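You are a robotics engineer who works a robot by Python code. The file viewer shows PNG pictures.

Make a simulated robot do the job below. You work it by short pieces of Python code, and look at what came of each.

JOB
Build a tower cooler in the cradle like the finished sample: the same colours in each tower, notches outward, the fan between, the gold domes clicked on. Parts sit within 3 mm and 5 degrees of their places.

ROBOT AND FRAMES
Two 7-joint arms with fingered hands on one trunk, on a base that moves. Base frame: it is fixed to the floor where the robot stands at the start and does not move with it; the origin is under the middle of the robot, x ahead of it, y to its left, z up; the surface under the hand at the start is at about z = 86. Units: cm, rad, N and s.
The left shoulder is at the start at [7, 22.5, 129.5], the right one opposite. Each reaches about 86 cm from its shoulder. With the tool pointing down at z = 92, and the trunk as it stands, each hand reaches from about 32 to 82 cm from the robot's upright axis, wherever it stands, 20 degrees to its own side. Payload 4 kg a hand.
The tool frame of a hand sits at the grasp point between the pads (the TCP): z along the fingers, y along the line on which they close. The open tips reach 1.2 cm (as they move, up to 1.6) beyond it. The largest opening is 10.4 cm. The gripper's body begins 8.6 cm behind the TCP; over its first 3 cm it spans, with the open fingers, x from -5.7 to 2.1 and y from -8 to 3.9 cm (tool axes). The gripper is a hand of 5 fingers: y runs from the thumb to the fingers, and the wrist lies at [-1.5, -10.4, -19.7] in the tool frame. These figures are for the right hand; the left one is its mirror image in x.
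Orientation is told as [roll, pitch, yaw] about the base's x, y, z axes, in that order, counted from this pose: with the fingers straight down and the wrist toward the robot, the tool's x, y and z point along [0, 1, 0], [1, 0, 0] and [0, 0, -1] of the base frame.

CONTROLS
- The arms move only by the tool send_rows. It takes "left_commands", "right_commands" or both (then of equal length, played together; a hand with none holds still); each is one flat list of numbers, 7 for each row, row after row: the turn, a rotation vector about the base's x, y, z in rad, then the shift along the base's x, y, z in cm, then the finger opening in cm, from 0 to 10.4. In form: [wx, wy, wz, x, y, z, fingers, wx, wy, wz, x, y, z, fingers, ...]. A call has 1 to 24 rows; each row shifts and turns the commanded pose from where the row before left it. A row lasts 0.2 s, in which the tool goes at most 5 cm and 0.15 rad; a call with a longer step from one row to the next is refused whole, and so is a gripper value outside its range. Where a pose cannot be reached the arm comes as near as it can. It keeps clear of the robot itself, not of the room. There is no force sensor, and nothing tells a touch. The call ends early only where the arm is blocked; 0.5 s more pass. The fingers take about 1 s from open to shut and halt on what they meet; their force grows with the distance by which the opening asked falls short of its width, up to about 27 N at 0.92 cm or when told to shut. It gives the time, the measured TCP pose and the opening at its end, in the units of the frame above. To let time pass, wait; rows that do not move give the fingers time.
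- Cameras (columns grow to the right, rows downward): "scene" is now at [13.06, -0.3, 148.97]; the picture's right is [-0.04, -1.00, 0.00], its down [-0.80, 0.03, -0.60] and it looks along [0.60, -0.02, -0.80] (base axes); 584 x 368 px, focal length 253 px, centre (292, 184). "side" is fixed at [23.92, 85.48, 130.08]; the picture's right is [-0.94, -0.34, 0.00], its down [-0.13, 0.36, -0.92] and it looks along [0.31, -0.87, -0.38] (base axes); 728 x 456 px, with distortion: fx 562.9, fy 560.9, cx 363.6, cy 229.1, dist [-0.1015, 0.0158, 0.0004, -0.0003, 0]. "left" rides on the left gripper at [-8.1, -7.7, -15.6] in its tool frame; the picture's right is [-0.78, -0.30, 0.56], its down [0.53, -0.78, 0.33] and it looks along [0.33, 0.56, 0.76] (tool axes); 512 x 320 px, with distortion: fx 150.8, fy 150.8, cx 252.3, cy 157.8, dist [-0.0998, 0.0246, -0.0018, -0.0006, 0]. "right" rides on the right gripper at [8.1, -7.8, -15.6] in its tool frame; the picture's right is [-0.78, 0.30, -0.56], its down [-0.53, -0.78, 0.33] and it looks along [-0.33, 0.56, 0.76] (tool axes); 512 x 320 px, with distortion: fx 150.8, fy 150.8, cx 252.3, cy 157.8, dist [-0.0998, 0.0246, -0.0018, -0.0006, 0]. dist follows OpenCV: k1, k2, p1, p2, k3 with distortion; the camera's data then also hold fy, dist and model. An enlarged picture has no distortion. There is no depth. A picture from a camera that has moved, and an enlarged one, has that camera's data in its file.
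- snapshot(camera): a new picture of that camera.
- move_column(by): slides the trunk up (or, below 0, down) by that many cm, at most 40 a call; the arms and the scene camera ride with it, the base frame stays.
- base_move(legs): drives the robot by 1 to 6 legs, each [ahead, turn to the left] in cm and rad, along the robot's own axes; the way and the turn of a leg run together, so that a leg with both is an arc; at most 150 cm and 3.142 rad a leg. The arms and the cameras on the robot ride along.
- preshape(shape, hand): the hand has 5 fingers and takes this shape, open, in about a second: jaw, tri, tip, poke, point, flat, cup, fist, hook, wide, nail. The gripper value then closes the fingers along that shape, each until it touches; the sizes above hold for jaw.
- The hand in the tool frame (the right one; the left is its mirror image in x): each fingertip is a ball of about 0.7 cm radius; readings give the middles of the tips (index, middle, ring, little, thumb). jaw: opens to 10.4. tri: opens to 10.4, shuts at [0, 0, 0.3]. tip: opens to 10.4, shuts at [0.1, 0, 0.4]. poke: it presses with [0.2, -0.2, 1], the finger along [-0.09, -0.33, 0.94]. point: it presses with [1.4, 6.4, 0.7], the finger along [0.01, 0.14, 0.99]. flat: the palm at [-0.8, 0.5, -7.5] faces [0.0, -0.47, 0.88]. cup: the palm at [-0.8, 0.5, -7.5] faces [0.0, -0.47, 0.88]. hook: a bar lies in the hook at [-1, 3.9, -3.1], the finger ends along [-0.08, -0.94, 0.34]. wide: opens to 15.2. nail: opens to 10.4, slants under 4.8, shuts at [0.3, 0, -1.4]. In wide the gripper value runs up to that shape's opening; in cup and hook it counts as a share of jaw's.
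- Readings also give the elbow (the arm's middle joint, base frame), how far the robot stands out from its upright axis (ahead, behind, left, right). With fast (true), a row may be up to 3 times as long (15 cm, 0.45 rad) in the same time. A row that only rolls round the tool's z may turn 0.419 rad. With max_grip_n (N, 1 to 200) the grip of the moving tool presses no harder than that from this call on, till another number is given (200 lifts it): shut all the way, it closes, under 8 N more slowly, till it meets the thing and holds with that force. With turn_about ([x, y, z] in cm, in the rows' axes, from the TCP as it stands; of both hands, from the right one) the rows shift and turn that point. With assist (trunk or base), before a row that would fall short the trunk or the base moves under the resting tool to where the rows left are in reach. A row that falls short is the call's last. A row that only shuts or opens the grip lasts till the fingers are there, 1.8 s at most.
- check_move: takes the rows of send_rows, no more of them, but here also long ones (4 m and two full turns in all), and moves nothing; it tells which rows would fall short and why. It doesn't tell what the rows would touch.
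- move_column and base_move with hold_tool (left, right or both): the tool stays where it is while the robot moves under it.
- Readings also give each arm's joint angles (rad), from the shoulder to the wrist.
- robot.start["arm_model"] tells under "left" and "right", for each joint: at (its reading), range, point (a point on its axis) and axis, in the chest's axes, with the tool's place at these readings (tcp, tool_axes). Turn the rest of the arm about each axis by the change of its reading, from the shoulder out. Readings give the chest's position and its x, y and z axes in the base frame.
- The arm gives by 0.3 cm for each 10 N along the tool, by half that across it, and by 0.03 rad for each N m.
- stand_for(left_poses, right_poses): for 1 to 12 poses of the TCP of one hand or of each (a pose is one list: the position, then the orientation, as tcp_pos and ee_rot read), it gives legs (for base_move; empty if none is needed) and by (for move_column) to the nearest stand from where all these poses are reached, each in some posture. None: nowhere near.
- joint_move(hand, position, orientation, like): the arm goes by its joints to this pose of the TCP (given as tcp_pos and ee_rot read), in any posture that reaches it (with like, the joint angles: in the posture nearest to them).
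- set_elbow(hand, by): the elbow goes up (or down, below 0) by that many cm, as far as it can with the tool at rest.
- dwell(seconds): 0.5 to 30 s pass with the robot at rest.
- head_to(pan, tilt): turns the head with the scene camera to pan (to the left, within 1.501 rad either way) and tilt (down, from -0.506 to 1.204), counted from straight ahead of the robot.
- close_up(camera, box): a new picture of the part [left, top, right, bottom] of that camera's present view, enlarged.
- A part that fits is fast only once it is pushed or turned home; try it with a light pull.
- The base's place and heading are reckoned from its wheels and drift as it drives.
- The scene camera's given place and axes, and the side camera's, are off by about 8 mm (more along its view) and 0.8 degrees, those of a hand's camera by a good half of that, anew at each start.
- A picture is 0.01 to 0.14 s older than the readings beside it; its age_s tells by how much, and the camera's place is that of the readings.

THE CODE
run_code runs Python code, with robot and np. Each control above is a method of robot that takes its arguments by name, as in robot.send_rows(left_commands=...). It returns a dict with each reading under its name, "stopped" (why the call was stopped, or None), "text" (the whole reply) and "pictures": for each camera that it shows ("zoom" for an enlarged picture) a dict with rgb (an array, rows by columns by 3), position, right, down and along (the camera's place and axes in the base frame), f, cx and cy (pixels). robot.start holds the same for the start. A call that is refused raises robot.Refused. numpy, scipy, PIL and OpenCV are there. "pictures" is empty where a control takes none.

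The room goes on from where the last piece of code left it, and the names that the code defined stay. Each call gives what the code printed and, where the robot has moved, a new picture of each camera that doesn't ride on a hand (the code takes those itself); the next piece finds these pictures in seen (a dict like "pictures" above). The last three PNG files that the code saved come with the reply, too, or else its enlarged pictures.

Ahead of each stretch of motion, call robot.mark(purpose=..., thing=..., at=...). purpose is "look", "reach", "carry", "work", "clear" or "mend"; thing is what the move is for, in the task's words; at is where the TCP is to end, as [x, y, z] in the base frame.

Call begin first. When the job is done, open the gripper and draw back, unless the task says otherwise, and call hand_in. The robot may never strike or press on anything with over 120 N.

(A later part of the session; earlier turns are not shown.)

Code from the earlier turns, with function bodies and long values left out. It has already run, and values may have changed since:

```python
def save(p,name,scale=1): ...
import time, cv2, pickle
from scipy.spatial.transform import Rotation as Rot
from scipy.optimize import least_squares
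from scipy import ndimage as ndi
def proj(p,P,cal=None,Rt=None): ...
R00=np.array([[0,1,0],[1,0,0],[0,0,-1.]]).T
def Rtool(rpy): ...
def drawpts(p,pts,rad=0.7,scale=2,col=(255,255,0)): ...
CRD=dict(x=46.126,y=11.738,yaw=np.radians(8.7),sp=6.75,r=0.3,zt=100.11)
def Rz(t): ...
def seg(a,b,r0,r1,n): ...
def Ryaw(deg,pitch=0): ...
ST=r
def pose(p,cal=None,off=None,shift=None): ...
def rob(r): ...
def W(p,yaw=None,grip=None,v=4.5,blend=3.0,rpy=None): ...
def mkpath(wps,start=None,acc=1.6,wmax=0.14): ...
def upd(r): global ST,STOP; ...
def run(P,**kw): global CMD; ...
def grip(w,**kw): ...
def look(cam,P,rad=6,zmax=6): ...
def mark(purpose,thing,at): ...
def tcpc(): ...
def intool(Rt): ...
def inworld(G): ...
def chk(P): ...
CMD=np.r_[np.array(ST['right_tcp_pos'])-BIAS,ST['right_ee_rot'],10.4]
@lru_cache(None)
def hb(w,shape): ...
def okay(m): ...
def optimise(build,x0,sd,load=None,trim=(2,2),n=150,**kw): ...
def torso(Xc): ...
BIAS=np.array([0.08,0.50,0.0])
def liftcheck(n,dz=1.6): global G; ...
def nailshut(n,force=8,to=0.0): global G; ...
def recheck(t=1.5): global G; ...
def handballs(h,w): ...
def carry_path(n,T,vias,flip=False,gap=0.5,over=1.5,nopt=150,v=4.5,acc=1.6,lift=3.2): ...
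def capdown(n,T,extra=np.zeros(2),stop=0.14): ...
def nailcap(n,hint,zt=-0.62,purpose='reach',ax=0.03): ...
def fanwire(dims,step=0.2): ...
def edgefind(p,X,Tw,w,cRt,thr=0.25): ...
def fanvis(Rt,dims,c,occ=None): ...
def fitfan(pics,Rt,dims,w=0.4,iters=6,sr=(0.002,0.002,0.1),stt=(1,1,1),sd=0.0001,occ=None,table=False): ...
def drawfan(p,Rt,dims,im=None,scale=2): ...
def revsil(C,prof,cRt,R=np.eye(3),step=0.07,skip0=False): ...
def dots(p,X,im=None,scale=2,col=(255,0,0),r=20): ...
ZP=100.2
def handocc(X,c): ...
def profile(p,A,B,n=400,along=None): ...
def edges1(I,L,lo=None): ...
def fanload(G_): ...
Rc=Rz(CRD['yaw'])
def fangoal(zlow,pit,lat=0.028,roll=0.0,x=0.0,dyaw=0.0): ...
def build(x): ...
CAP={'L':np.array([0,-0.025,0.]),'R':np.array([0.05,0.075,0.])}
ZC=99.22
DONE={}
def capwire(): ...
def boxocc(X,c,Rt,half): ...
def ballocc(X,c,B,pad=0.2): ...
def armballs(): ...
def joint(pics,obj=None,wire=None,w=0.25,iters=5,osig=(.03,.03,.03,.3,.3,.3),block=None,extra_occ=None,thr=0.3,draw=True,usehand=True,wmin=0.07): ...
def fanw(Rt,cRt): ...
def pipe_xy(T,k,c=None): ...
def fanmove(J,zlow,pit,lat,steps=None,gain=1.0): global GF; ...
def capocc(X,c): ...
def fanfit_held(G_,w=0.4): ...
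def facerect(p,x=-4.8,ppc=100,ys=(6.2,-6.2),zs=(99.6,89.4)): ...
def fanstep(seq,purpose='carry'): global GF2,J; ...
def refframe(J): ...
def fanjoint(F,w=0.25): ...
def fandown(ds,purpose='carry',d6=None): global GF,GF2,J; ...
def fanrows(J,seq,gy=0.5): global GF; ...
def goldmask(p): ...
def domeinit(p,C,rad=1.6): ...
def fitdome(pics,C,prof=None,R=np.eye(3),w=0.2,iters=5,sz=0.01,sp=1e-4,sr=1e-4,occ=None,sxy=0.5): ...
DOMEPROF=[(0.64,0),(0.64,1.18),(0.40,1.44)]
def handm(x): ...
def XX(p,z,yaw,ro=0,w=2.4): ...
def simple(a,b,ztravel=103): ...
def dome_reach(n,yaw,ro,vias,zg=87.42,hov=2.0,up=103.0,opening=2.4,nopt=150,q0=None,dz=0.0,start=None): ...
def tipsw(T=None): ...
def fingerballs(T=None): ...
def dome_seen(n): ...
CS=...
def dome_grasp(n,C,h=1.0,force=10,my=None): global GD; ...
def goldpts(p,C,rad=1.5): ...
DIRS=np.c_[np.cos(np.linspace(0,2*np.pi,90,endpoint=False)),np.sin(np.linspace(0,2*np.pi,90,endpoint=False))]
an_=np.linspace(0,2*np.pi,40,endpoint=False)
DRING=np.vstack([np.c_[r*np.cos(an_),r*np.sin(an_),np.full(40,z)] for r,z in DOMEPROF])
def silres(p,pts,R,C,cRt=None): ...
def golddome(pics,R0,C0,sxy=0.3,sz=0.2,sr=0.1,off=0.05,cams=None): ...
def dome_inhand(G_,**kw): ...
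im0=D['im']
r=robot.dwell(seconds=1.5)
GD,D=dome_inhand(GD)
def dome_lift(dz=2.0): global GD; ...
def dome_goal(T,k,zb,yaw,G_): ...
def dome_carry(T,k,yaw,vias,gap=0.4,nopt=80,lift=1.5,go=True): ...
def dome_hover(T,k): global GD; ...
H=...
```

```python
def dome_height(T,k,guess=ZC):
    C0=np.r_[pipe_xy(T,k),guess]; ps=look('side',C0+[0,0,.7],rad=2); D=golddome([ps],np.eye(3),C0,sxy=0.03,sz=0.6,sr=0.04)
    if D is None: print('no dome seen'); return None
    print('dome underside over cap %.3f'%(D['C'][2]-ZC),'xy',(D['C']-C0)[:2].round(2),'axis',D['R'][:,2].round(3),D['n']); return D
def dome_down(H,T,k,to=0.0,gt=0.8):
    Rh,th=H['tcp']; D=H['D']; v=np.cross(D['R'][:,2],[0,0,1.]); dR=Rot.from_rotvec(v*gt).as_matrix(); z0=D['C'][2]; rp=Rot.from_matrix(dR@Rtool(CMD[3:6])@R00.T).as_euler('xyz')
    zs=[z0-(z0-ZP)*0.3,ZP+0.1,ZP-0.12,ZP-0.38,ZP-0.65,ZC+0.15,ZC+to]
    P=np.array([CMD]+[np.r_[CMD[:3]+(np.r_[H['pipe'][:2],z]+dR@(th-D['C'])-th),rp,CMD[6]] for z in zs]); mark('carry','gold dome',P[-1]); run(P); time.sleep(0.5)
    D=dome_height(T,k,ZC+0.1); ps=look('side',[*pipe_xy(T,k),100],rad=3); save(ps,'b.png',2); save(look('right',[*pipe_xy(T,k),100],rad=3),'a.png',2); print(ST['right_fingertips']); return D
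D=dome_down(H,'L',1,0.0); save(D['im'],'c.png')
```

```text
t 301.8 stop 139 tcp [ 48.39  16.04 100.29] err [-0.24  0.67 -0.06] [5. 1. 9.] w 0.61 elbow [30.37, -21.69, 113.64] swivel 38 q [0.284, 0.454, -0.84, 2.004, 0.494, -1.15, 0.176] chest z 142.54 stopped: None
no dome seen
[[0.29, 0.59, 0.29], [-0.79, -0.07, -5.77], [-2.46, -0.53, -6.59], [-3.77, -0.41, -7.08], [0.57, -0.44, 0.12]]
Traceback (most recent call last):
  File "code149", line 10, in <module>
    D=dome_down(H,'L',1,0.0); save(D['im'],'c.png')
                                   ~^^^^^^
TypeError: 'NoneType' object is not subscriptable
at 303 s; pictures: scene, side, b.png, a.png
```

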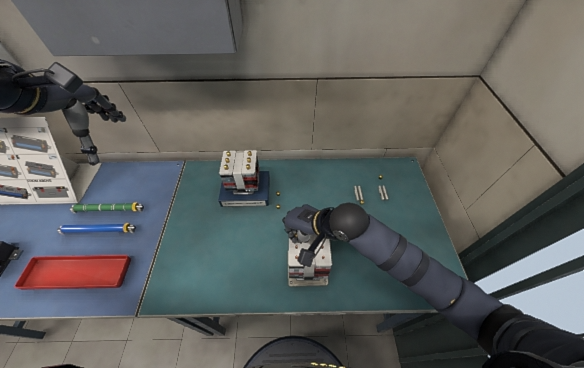

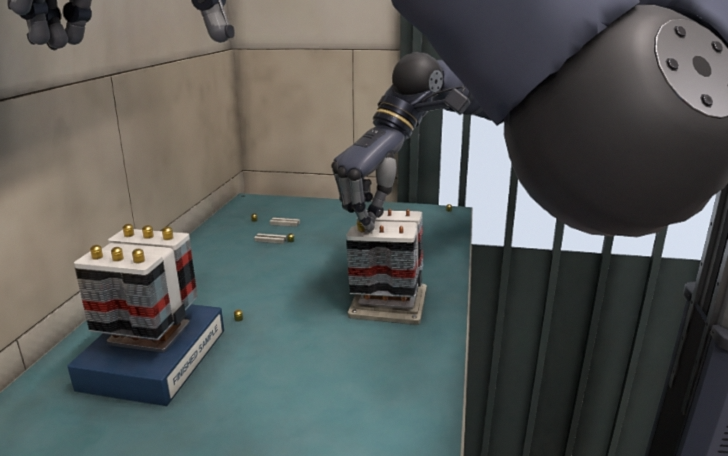

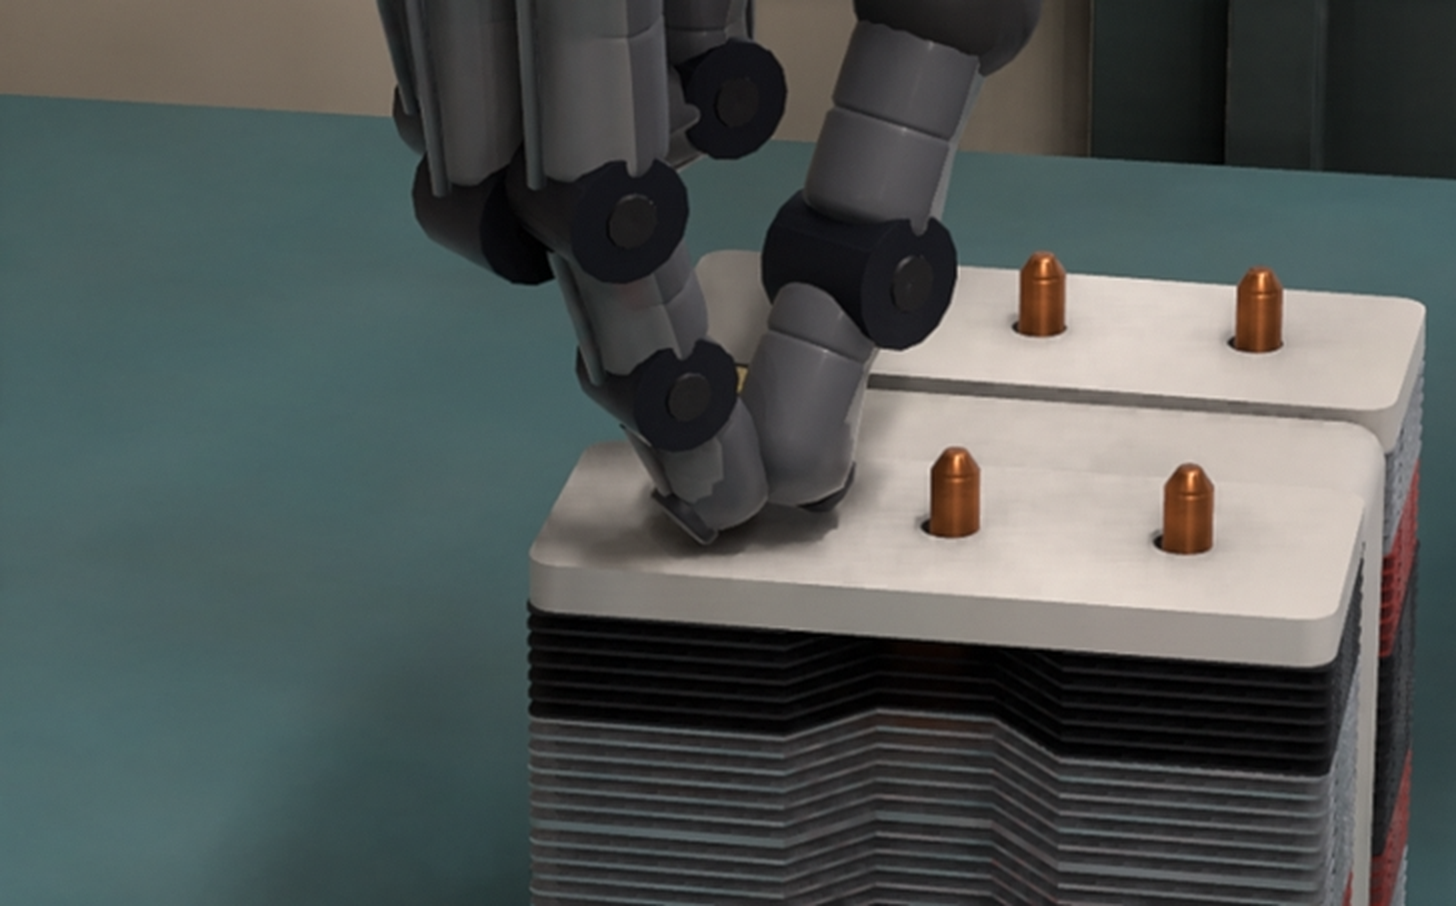

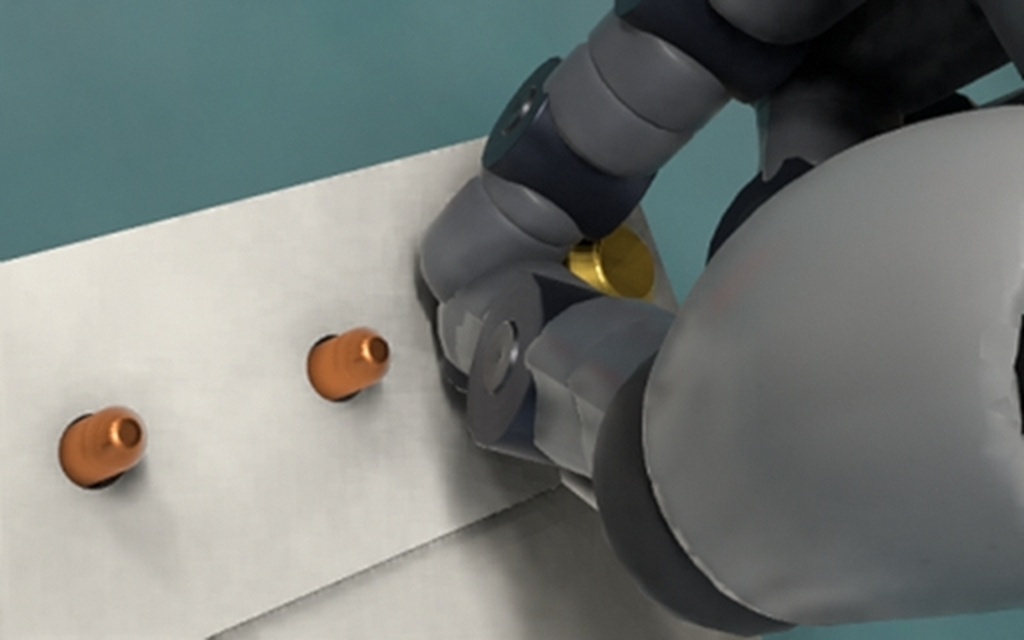

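```python
mark('mend','gold dome',CMD); grip(2.6); time.sleep(0.5); r=robot.dwell(seconds=0.6); upd(r)
save(look('side',[CRD['x'],CRD['y'],94],rad=14),'b.png',2); save(look('side',[*pipe_xy('L',1),100],rad=3),'c.png',2); save(look('right',[CRD['x'],CRD['y'],97],rad=9),'a.png',2)
```

```text
t 304.7 stop 140 tcp [ 48.49  15.89 100.36] err [-0.14  0.52  0.01] [5. 1. 7.] w 2.47 elbow [30.52, -21.52, 113.98] swivel 38 q [0.286, 0.456, -0.84, 2.004, 0.496, -1.152, 0.176] chest z 142.41 stopped: None
tips [[-0.01, 1.94, 0.33], [-0.94, -0.44, -4.68], [-2.56, -0.75, -5.51], [-3.61, -0.77, -6.21], [0.06, -2.09, 0.34]]
at 305 s; pictures: scene, side, b.png, c.png, a.png
```

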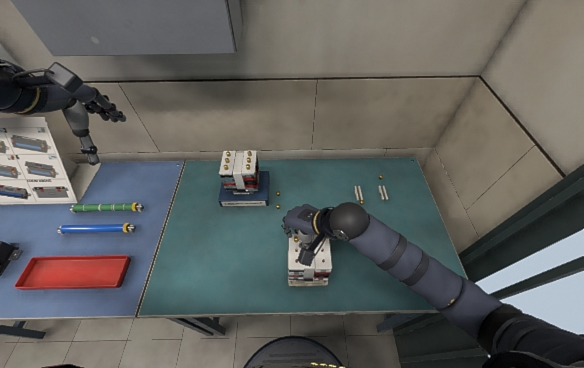

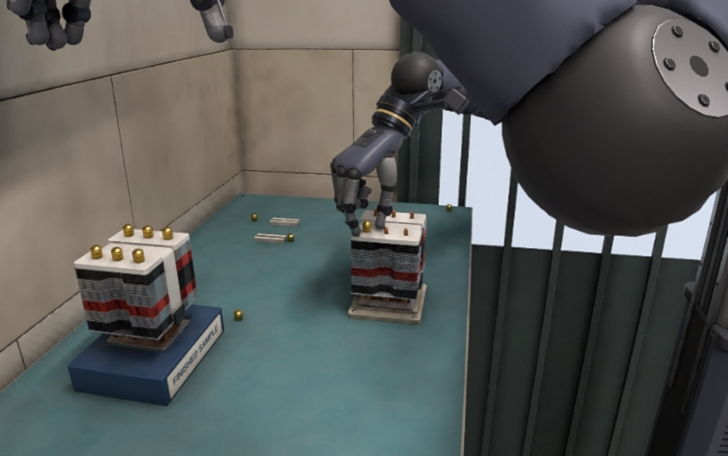

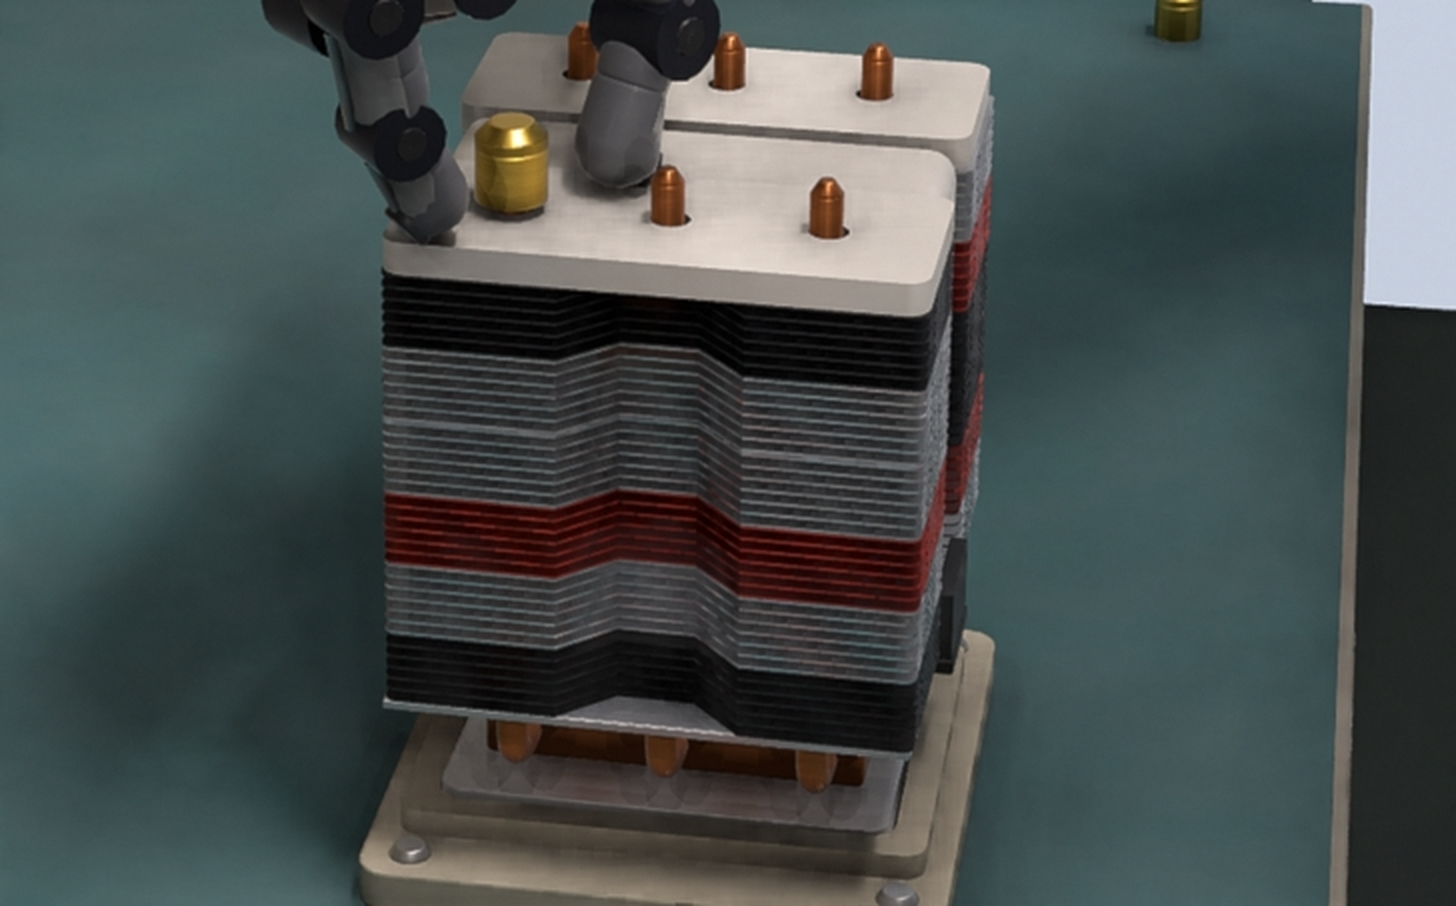

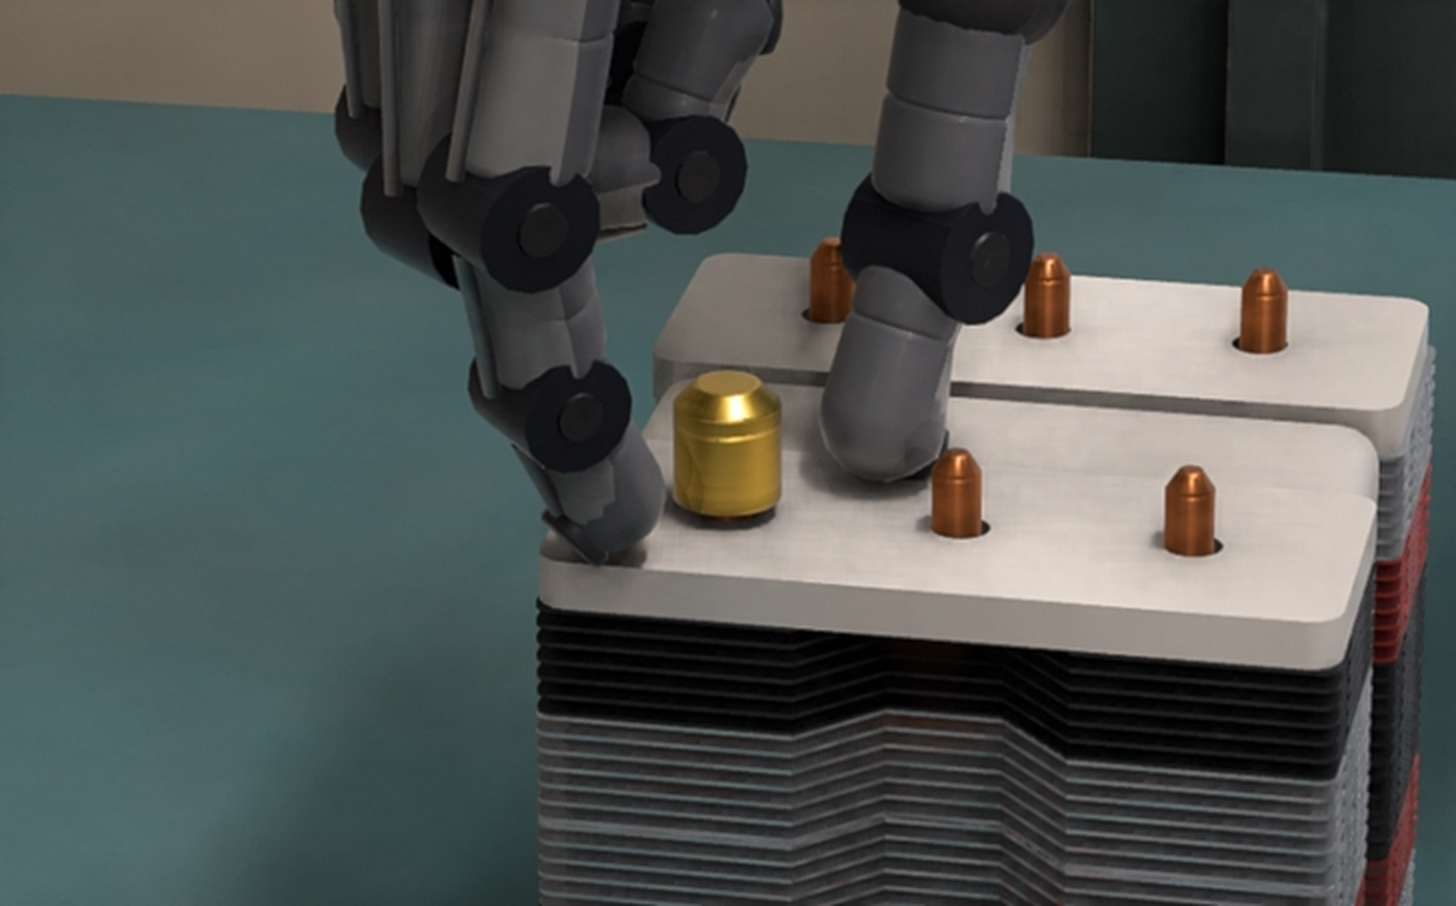

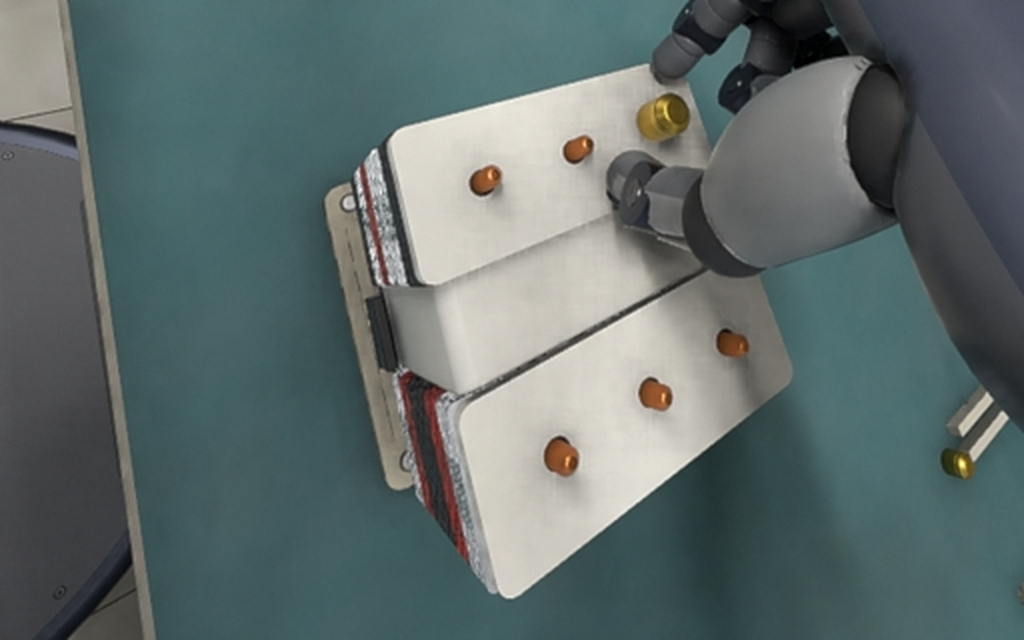

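```python
D=dome_height('L',1,ZC+0.2); DONE['L',1]=D['C'][2]
YC=np.degrees(CRD['yaw']); tgt=np.r_[pipe_xy('L',1),0]-BIAS
mark('mend','gold dome',[*tgt[:2],102.3])
run(mkpath([W(CMD[:3]+[0,0,1.7],v=2,blend=0.5),W([*tgt[:2],103.3],YC,v=3)]))
r=robot.preshape(shape='tri',hand='right'); upd(r); SHAPE='tri'; hb.cache_clear(); CMD[6]=10.4
grip(2.0); run(mkpath([W([*tgt[:2],102.2],v=1.5)])); time.sleep(0.8); r=robot.dwell(seconds=0.5); upd(r); print(r['right_fingertips'])
def tipsw(T=None):
    R,t=T or tcpc(); return t+np.array(ST['right_fingertips'])[[0,1,4]]@R.T
def fingerballs(T=None):
    R,t=T or tcpc(); f=np.array(ST['right_fingertips']); th=f[4]; B=[]
    for i in (f[:2] if SHAPE=='tri' else f[:1]): B+=[seg(i,i+[0.0,1.0,-1.2],0.7,0.72,4),seg(i+[0.0,1.0,-1.2],[i[0],i[1]+2.2,-3.6],0.8,0.8,5)]
    B=np.vstack(B+[seg(th,th+[0,-0.8,-1.4],0.76,0.8,4),seg(th+[0,-0.8,-1.4],[0,th[1]-1.4,-4.7],0.95,1.0,6),seg([0,th[1]-1.4,-4.7],[0,-2.8,-9],1.2,1.7,5)])
    B[:,:3]=t+B[:,:3]@R.T; return B
def where(T,DB=None,w=0.3):
    B=fingerballs() if DB is None else np.vstack([fingerballs(),DB])
    pics=[p for p in [look('right',[*pipe_xy(T,0),99.5],rad=5),look('right',[CRD['x'],CRD['y'],99.5],rad=8),look('side',[CRD['x'],CRD['y'],99.5],rad=7)] if p is not None]
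    J=joint(pics,w=w,extra_occ=lambda name,X,cc,p:ballocc(X,cc,B,0.15)); J['pics']=pics; print('true-cmd',(J['tcp'][1]-CMD[:3]).round(2)); return J
J=where('L'); save(J['ims'][0],'a.png'); ps=look('side',[*pipe_xy('L',1),100.5],rad=3); save(drawpts(ps,tipsw(J['tcp'])),'b.png')
print('tips about the pipe',((tipsw(J['tcp'])-np.r_[J['F']['L',1][1][:2],ZC])@Rc).round(2))
```

```text
dome underside over cap 0.219 xy [-0.   -0.04] axis [-0.02   0.042  0.999] [(84, 91)]
t 308.0 stop 142 tcp [ 48.68  15.79 103.23] err [-0.05  0.52 -0.07] [ 0. -7.  5.] w 2.43 elbow [27.0, -13.3, 110.69] swivel 18 q [0.194, 0.187, -0.89, 2.079, -0.243, -1.644, 0.862] chest z 142.46 stopped: None
t 311.0 stop 144 tcp [ 48.62  15.69 103.33] err [-0.11  0.42  0.03] [ 2. -7.  7.] w 2.0 elbow [26.65, -13.54, 110.79] swivel 18 q [0.195, 0.185, -0.89, 2.079, -0.243, -1.646, 0.86] chest z 142.46 stopped: None
tips [[0.89, 1.72, 0.37], [-0.93, 1.79, 0.41], [-2.56, -0.75, -5.51], [-3.55, -0.92, -6.16], [0.03, -1.76, 0.31]]
t 311.7 stop 145 tcp [ 48.64  15.81 102.25] err [-0.09  0.54  0.05] [-1. -5.  5.] w 2.08 elbow [26.12, -13.42, 110.57] swivel 18 q [0.182, 0.192, -0.894, 2.054, -0.25, -1.611, 0.873] chest z 142.46 stopped: None
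[[0.89, 1.72, 0.37], [-0.93, 1.79, 0.41], [-2.47, -0.71, -5.69], [-3.55, -0.92, -6.16], [0.03, -1.76, 0.31]]
{'right L': (190, 190), 'right R': (119, 120), 'right pipe': (303, 318), 'side L': (113, 115), 'side R': (89, 89), 'side pipe': (257, 266)}
caps [-0.081 -0.038 -0.019 -0.024  0.023  0.015] cooler [-0.036  0.002 -0.016] {'right': [0.013, -0.03, -0.045], 'side': [0.036, -0.0, 0.016]}
true-cmd [-0.07  0.51  0.03]
tips about the pipe [[ 1.55  0.97  2.66]
 [ 1.64 -0.85  2.62]
 [-1.92  0.08  2.69]]
at 312 s; pictures: scene, side, a.png, b.png
```

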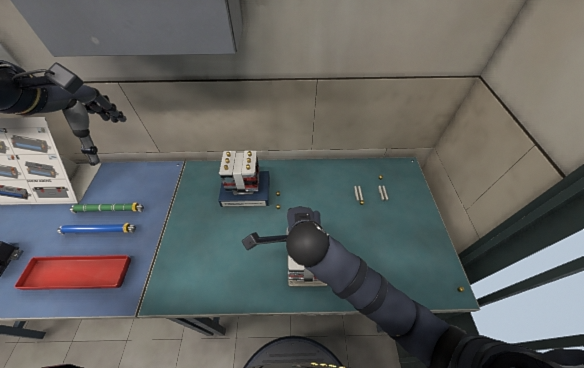

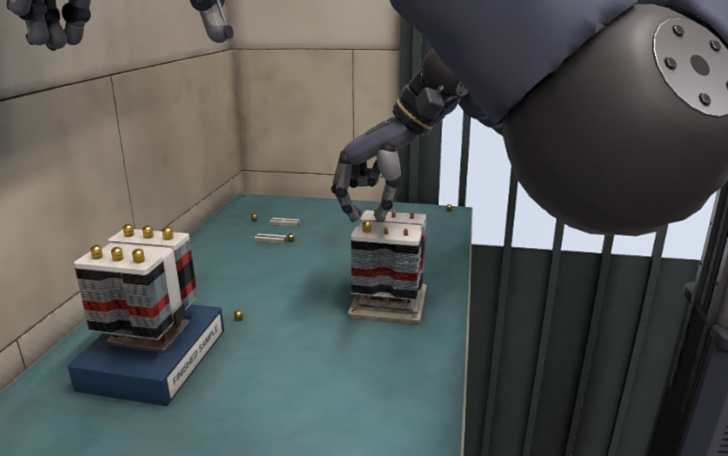

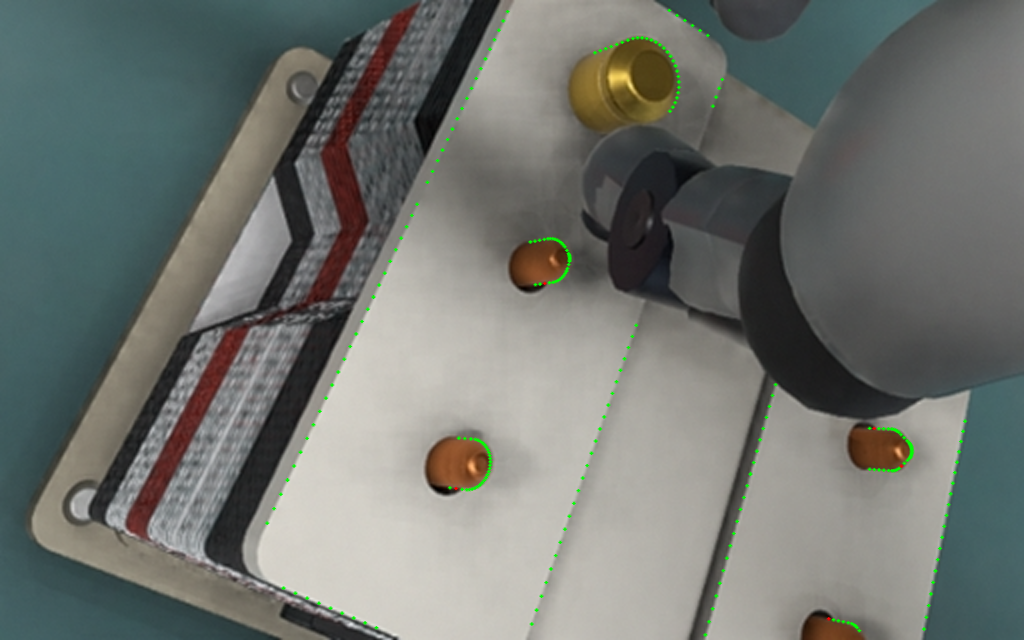

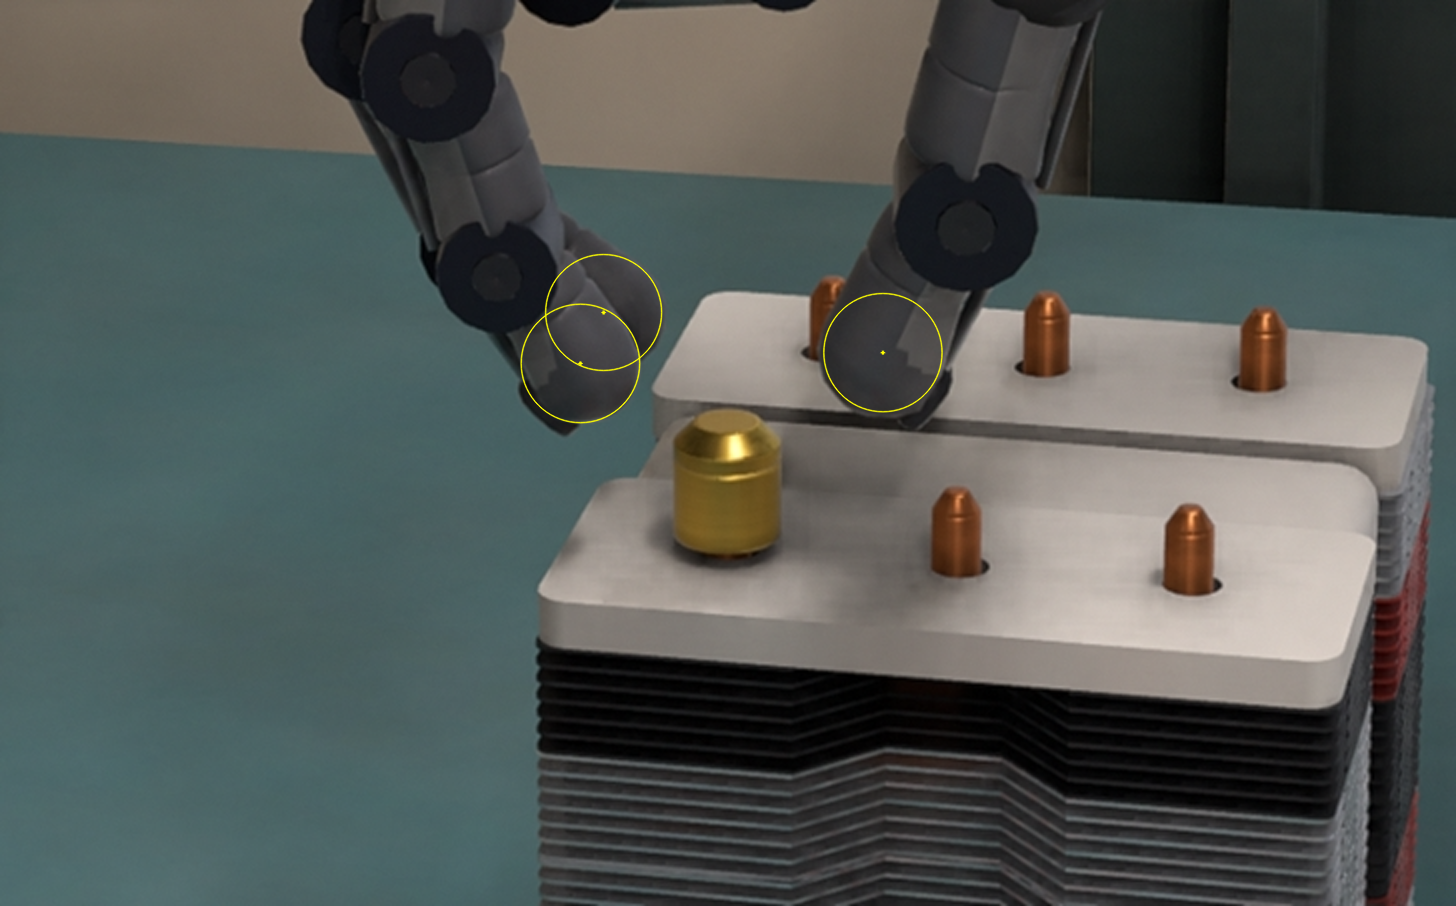

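```python
import inspect
print(CMD)
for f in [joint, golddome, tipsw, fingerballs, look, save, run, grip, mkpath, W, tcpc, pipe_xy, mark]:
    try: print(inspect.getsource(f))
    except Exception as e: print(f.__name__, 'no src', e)
pp=np.r_[pipe_xy('L',1),100]
save(look('right',pp,rad=4),'a.png',2); save(look('side',pp,rad=5),'b.png',2)
```

```text
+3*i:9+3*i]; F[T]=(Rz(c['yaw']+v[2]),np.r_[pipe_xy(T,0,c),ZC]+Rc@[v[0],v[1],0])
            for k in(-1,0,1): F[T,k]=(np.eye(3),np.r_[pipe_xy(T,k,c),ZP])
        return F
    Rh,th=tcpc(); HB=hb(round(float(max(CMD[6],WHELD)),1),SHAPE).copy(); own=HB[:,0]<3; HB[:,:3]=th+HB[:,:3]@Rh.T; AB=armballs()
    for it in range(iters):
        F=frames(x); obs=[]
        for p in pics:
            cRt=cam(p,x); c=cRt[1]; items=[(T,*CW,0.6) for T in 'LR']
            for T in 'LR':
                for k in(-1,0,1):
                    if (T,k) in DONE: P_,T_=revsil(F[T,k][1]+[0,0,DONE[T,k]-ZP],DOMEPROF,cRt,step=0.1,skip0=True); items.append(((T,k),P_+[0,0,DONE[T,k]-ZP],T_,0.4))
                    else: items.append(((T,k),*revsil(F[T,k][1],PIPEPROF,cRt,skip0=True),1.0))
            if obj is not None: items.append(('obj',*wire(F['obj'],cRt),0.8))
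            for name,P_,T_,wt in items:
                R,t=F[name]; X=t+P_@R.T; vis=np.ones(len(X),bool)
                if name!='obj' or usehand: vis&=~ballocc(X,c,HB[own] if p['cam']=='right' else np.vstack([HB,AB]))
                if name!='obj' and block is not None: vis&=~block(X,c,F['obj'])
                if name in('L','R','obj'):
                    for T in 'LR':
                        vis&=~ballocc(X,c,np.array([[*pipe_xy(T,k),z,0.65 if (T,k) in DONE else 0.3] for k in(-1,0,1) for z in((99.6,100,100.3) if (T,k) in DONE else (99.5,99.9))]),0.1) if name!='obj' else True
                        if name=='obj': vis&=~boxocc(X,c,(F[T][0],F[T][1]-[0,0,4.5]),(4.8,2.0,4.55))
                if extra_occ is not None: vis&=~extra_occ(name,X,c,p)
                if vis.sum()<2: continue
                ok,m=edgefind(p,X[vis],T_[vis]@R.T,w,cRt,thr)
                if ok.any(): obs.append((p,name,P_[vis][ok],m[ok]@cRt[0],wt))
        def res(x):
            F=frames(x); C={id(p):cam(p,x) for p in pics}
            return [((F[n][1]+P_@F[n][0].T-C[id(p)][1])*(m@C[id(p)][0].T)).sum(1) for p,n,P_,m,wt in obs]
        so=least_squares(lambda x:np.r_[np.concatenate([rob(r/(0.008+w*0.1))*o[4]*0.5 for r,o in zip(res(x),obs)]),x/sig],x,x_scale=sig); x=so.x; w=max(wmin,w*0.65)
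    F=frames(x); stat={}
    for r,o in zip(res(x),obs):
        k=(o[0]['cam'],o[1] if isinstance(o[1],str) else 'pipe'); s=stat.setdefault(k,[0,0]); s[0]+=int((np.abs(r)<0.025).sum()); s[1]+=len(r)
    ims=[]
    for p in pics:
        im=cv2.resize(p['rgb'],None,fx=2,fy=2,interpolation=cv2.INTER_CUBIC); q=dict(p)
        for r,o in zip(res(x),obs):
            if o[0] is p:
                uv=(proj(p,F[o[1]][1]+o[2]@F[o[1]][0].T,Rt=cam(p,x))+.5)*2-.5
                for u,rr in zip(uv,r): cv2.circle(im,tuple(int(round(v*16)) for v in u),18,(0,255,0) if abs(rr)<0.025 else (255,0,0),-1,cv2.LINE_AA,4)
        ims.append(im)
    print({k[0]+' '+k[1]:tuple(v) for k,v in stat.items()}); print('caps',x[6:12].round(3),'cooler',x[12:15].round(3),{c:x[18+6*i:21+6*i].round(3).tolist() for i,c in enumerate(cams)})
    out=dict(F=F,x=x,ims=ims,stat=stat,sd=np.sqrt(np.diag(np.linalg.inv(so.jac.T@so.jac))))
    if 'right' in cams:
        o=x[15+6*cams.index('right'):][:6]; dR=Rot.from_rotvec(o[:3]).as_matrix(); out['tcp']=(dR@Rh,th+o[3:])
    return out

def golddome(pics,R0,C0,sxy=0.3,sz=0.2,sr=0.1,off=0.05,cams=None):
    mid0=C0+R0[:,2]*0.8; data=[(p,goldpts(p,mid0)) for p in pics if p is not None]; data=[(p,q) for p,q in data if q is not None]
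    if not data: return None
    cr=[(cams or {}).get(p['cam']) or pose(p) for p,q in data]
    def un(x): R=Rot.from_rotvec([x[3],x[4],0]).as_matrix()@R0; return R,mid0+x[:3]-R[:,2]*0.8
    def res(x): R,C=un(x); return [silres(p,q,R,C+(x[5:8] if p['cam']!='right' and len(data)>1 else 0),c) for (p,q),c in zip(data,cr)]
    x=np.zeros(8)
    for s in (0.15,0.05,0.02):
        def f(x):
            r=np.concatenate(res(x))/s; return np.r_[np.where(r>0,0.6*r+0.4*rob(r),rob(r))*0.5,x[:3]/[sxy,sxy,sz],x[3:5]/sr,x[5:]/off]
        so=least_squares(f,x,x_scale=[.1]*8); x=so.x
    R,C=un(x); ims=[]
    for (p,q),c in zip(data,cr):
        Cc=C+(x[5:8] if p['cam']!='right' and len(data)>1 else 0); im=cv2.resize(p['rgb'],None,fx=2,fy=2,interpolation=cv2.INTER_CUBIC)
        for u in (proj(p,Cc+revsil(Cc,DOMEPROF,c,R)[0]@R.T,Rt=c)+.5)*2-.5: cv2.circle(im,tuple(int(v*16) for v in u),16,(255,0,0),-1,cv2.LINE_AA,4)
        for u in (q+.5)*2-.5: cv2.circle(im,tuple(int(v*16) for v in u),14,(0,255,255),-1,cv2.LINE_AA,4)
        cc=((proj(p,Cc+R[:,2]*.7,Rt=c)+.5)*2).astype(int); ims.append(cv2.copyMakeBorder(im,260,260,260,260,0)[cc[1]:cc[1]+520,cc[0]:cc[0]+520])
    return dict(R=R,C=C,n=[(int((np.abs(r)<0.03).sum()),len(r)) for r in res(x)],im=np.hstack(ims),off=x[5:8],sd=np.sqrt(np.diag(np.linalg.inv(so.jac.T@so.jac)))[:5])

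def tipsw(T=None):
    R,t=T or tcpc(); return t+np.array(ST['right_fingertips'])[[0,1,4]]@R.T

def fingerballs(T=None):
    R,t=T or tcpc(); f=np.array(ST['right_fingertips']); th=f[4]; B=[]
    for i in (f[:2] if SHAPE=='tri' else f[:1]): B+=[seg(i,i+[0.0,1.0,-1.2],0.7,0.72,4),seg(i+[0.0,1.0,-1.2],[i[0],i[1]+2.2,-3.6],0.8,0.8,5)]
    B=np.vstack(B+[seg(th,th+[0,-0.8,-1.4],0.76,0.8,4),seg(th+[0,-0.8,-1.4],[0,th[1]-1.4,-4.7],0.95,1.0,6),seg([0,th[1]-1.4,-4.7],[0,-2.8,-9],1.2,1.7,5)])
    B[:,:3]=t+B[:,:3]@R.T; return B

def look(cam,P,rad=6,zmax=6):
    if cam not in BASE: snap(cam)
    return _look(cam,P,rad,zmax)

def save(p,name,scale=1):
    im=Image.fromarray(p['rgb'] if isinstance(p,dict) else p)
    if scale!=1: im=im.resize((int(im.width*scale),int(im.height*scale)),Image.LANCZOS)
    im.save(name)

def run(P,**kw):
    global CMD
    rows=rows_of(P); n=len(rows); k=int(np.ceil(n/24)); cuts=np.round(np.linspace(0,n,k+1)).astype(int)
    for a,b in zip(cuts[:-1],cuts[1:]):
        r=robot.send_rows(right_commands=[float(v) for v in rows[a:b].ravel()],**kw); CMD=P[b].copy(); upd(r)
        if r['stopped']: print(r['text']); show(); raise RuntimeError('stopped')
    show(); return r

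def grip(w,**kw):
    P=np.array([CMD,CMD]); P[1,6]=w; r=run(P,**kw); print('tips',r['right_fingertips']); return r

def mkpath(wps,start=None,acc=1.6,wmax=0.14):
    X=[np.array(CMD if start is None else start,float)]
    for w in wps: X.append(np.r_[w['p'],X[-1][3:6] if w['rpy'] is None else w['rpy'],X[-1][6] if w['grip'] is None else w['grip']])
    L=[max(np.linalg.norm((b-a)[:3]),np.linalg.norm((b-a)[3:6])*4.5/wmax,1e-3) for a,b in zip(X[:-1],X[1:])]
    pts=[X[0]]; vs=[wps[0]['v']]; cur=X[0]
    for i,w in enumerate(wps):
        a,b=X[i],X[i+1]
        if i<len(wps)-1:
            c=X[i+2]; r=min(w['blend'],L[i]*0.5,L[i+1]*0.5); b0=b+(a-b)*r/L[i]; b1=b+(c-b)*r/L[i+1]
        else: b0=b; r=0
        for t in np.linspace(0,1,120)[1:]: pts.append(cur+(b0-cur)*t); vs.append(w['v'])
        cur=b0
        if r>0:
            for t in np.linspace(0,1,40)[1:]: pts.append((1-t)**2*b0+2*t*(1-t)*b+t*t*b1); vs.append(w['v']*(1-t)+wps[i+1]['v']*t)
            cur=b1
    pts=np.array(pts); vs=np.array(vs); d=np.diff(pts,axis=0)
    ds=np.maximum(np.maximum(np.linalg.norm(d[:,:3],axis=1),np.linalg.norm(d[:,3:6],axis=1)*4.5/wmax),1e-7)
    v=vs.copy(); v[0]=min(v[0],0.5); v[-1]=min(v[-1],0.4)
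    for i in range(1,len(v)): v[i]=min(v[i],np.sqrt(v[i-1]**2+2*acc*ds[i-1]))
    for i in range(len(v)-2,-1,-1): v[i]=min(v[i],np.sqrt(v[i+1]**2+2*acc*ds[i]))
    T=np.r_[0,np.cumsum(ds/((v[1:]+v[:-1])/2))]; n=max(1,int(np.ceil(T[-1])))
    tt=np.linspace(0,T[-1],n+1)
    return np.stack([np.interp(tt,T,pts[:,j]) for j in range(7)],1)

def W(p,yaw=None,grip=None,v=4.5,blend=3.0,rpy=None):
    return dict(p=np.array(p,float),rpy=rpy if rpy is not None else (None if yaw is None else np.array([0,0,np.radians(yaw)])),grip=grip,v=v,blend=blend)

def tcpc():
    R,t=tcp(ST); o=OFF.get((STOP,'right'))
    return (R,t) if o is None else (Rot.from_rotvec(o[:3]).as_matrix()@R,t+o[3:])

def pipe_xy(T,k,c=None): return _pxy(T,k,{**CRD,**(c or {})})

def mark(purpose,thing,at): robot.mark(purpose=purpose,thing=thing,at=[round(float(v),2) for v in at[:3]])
at 312 s; pictures: a.png, b.png
```

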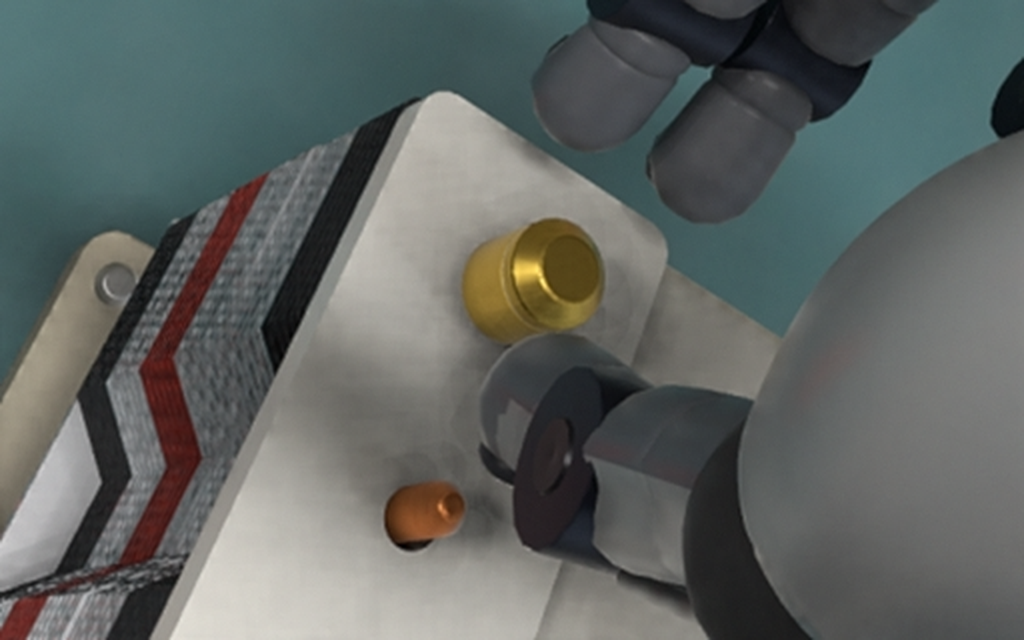

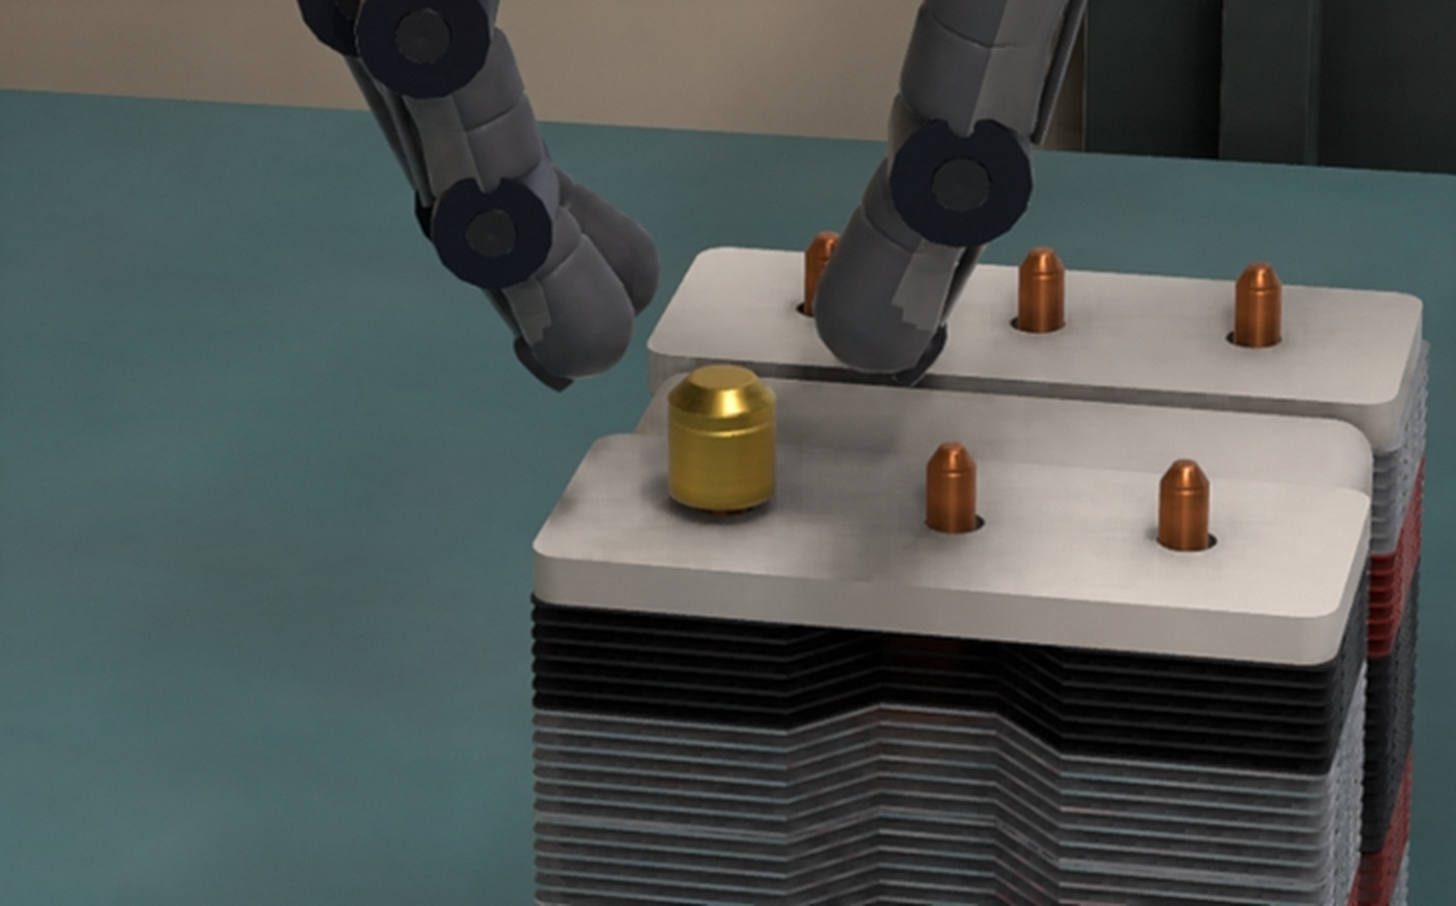

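```python
def adopt(J):
    global Rc
    x=J['x']; CRD['x']+=x[12]; CRD['y']+=x[13]; CRD['yaw']+=x[14]; Rc=Rz(CRD['yaw'])
    for i,T in enumerate('LR'): CAP[T]=CAP[T]+x[6+3*i:9+3*i]
adopt(J)
for i in range(3):
    J=where('L'); adopt(J)
print(CRD,CAP)
def tips_about(J,T,k):
    Rh,th=J['tcp']; f=th+np.array(ST['right_fingertips'])[[0,1,4]]@Rh.T; return ((f-np.r_[J['F'][T,k][1][:2],ZC])@Rc).round(2)
print(tips_about(J,'L',1)); D=dome_height('L',1,ZC+0.2)
save(J['ims'][0],'a.png'); save(J['ims'][2],'b.png')
```

```text
{'right L': (191, 193), 'right R': (119, 119), 'right pipe': (298, 316), 'side L': (115, 117), 'side R': (90, 92), 'side pipe': (257, 262)}
caps [-0.009  0.    -0.     0.005  0.01   0.005] cooler [-0.02   0.002 -0.003] {'right': [0.003, -0.029, -0.042], 'side': [0.02, -0.001, 0.01]}
true-cmd [-0.08  0.51  0.04]
{'right L': (133, 135), 'right R': (118, 119), 'right pipe': (303, 314), 'side L': (39, 111), 'side R': (89, 92), 'side pipe': (257, 260)}
caps [ 0.001  0.174 -0.001  0.     0.002  0.002] cooler [-0.006 -0.007 -0.   ] {'right': [0.007, -0.06, -0.069], 'side': [0.006, 0.009, 0.014]}
true-cmd [-0.07  0.48  0.01]
{'right L': (133, 136), 'right R': (119, 119), 'right pipe': (302, 314), 'side L': (41, 111), 'side R': (90, 92), 'side pipe': (256, 260)}
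caps [-0.001  0.011  0.     0.001  0.003  0.   ] cooler [-0.003 -0.004 -0.   ] {'right': [-0.001, -0.054, -0.062], 'side': [0.003, 0.006, 0.014]}
true-cmd [-0.08  0.48  0.02]
{'x': np.float64(46.49038023543252), 'y': np.float64(11.983128364995068), 'yaw': np.float64(0.13186476276958975), 'sp': 6.8, 'r': 0.3, 'zt': 100.11} {'L': array([-0.04 ,  0.154, -0.003]), 'R': array([0.034, 0.044, 0.005])}
[[ 1.53  0.99  2.64]
 [ 1.65 -0.83  2.6 ]
 [-1.92  0.04  2.67]]
dome underside over cap 0.198 xy [ 0.01 -0.03] axis [-0.023  0.035  0.999] [(74, 80)]
at 312 s; pictures: a.png, b.png
```

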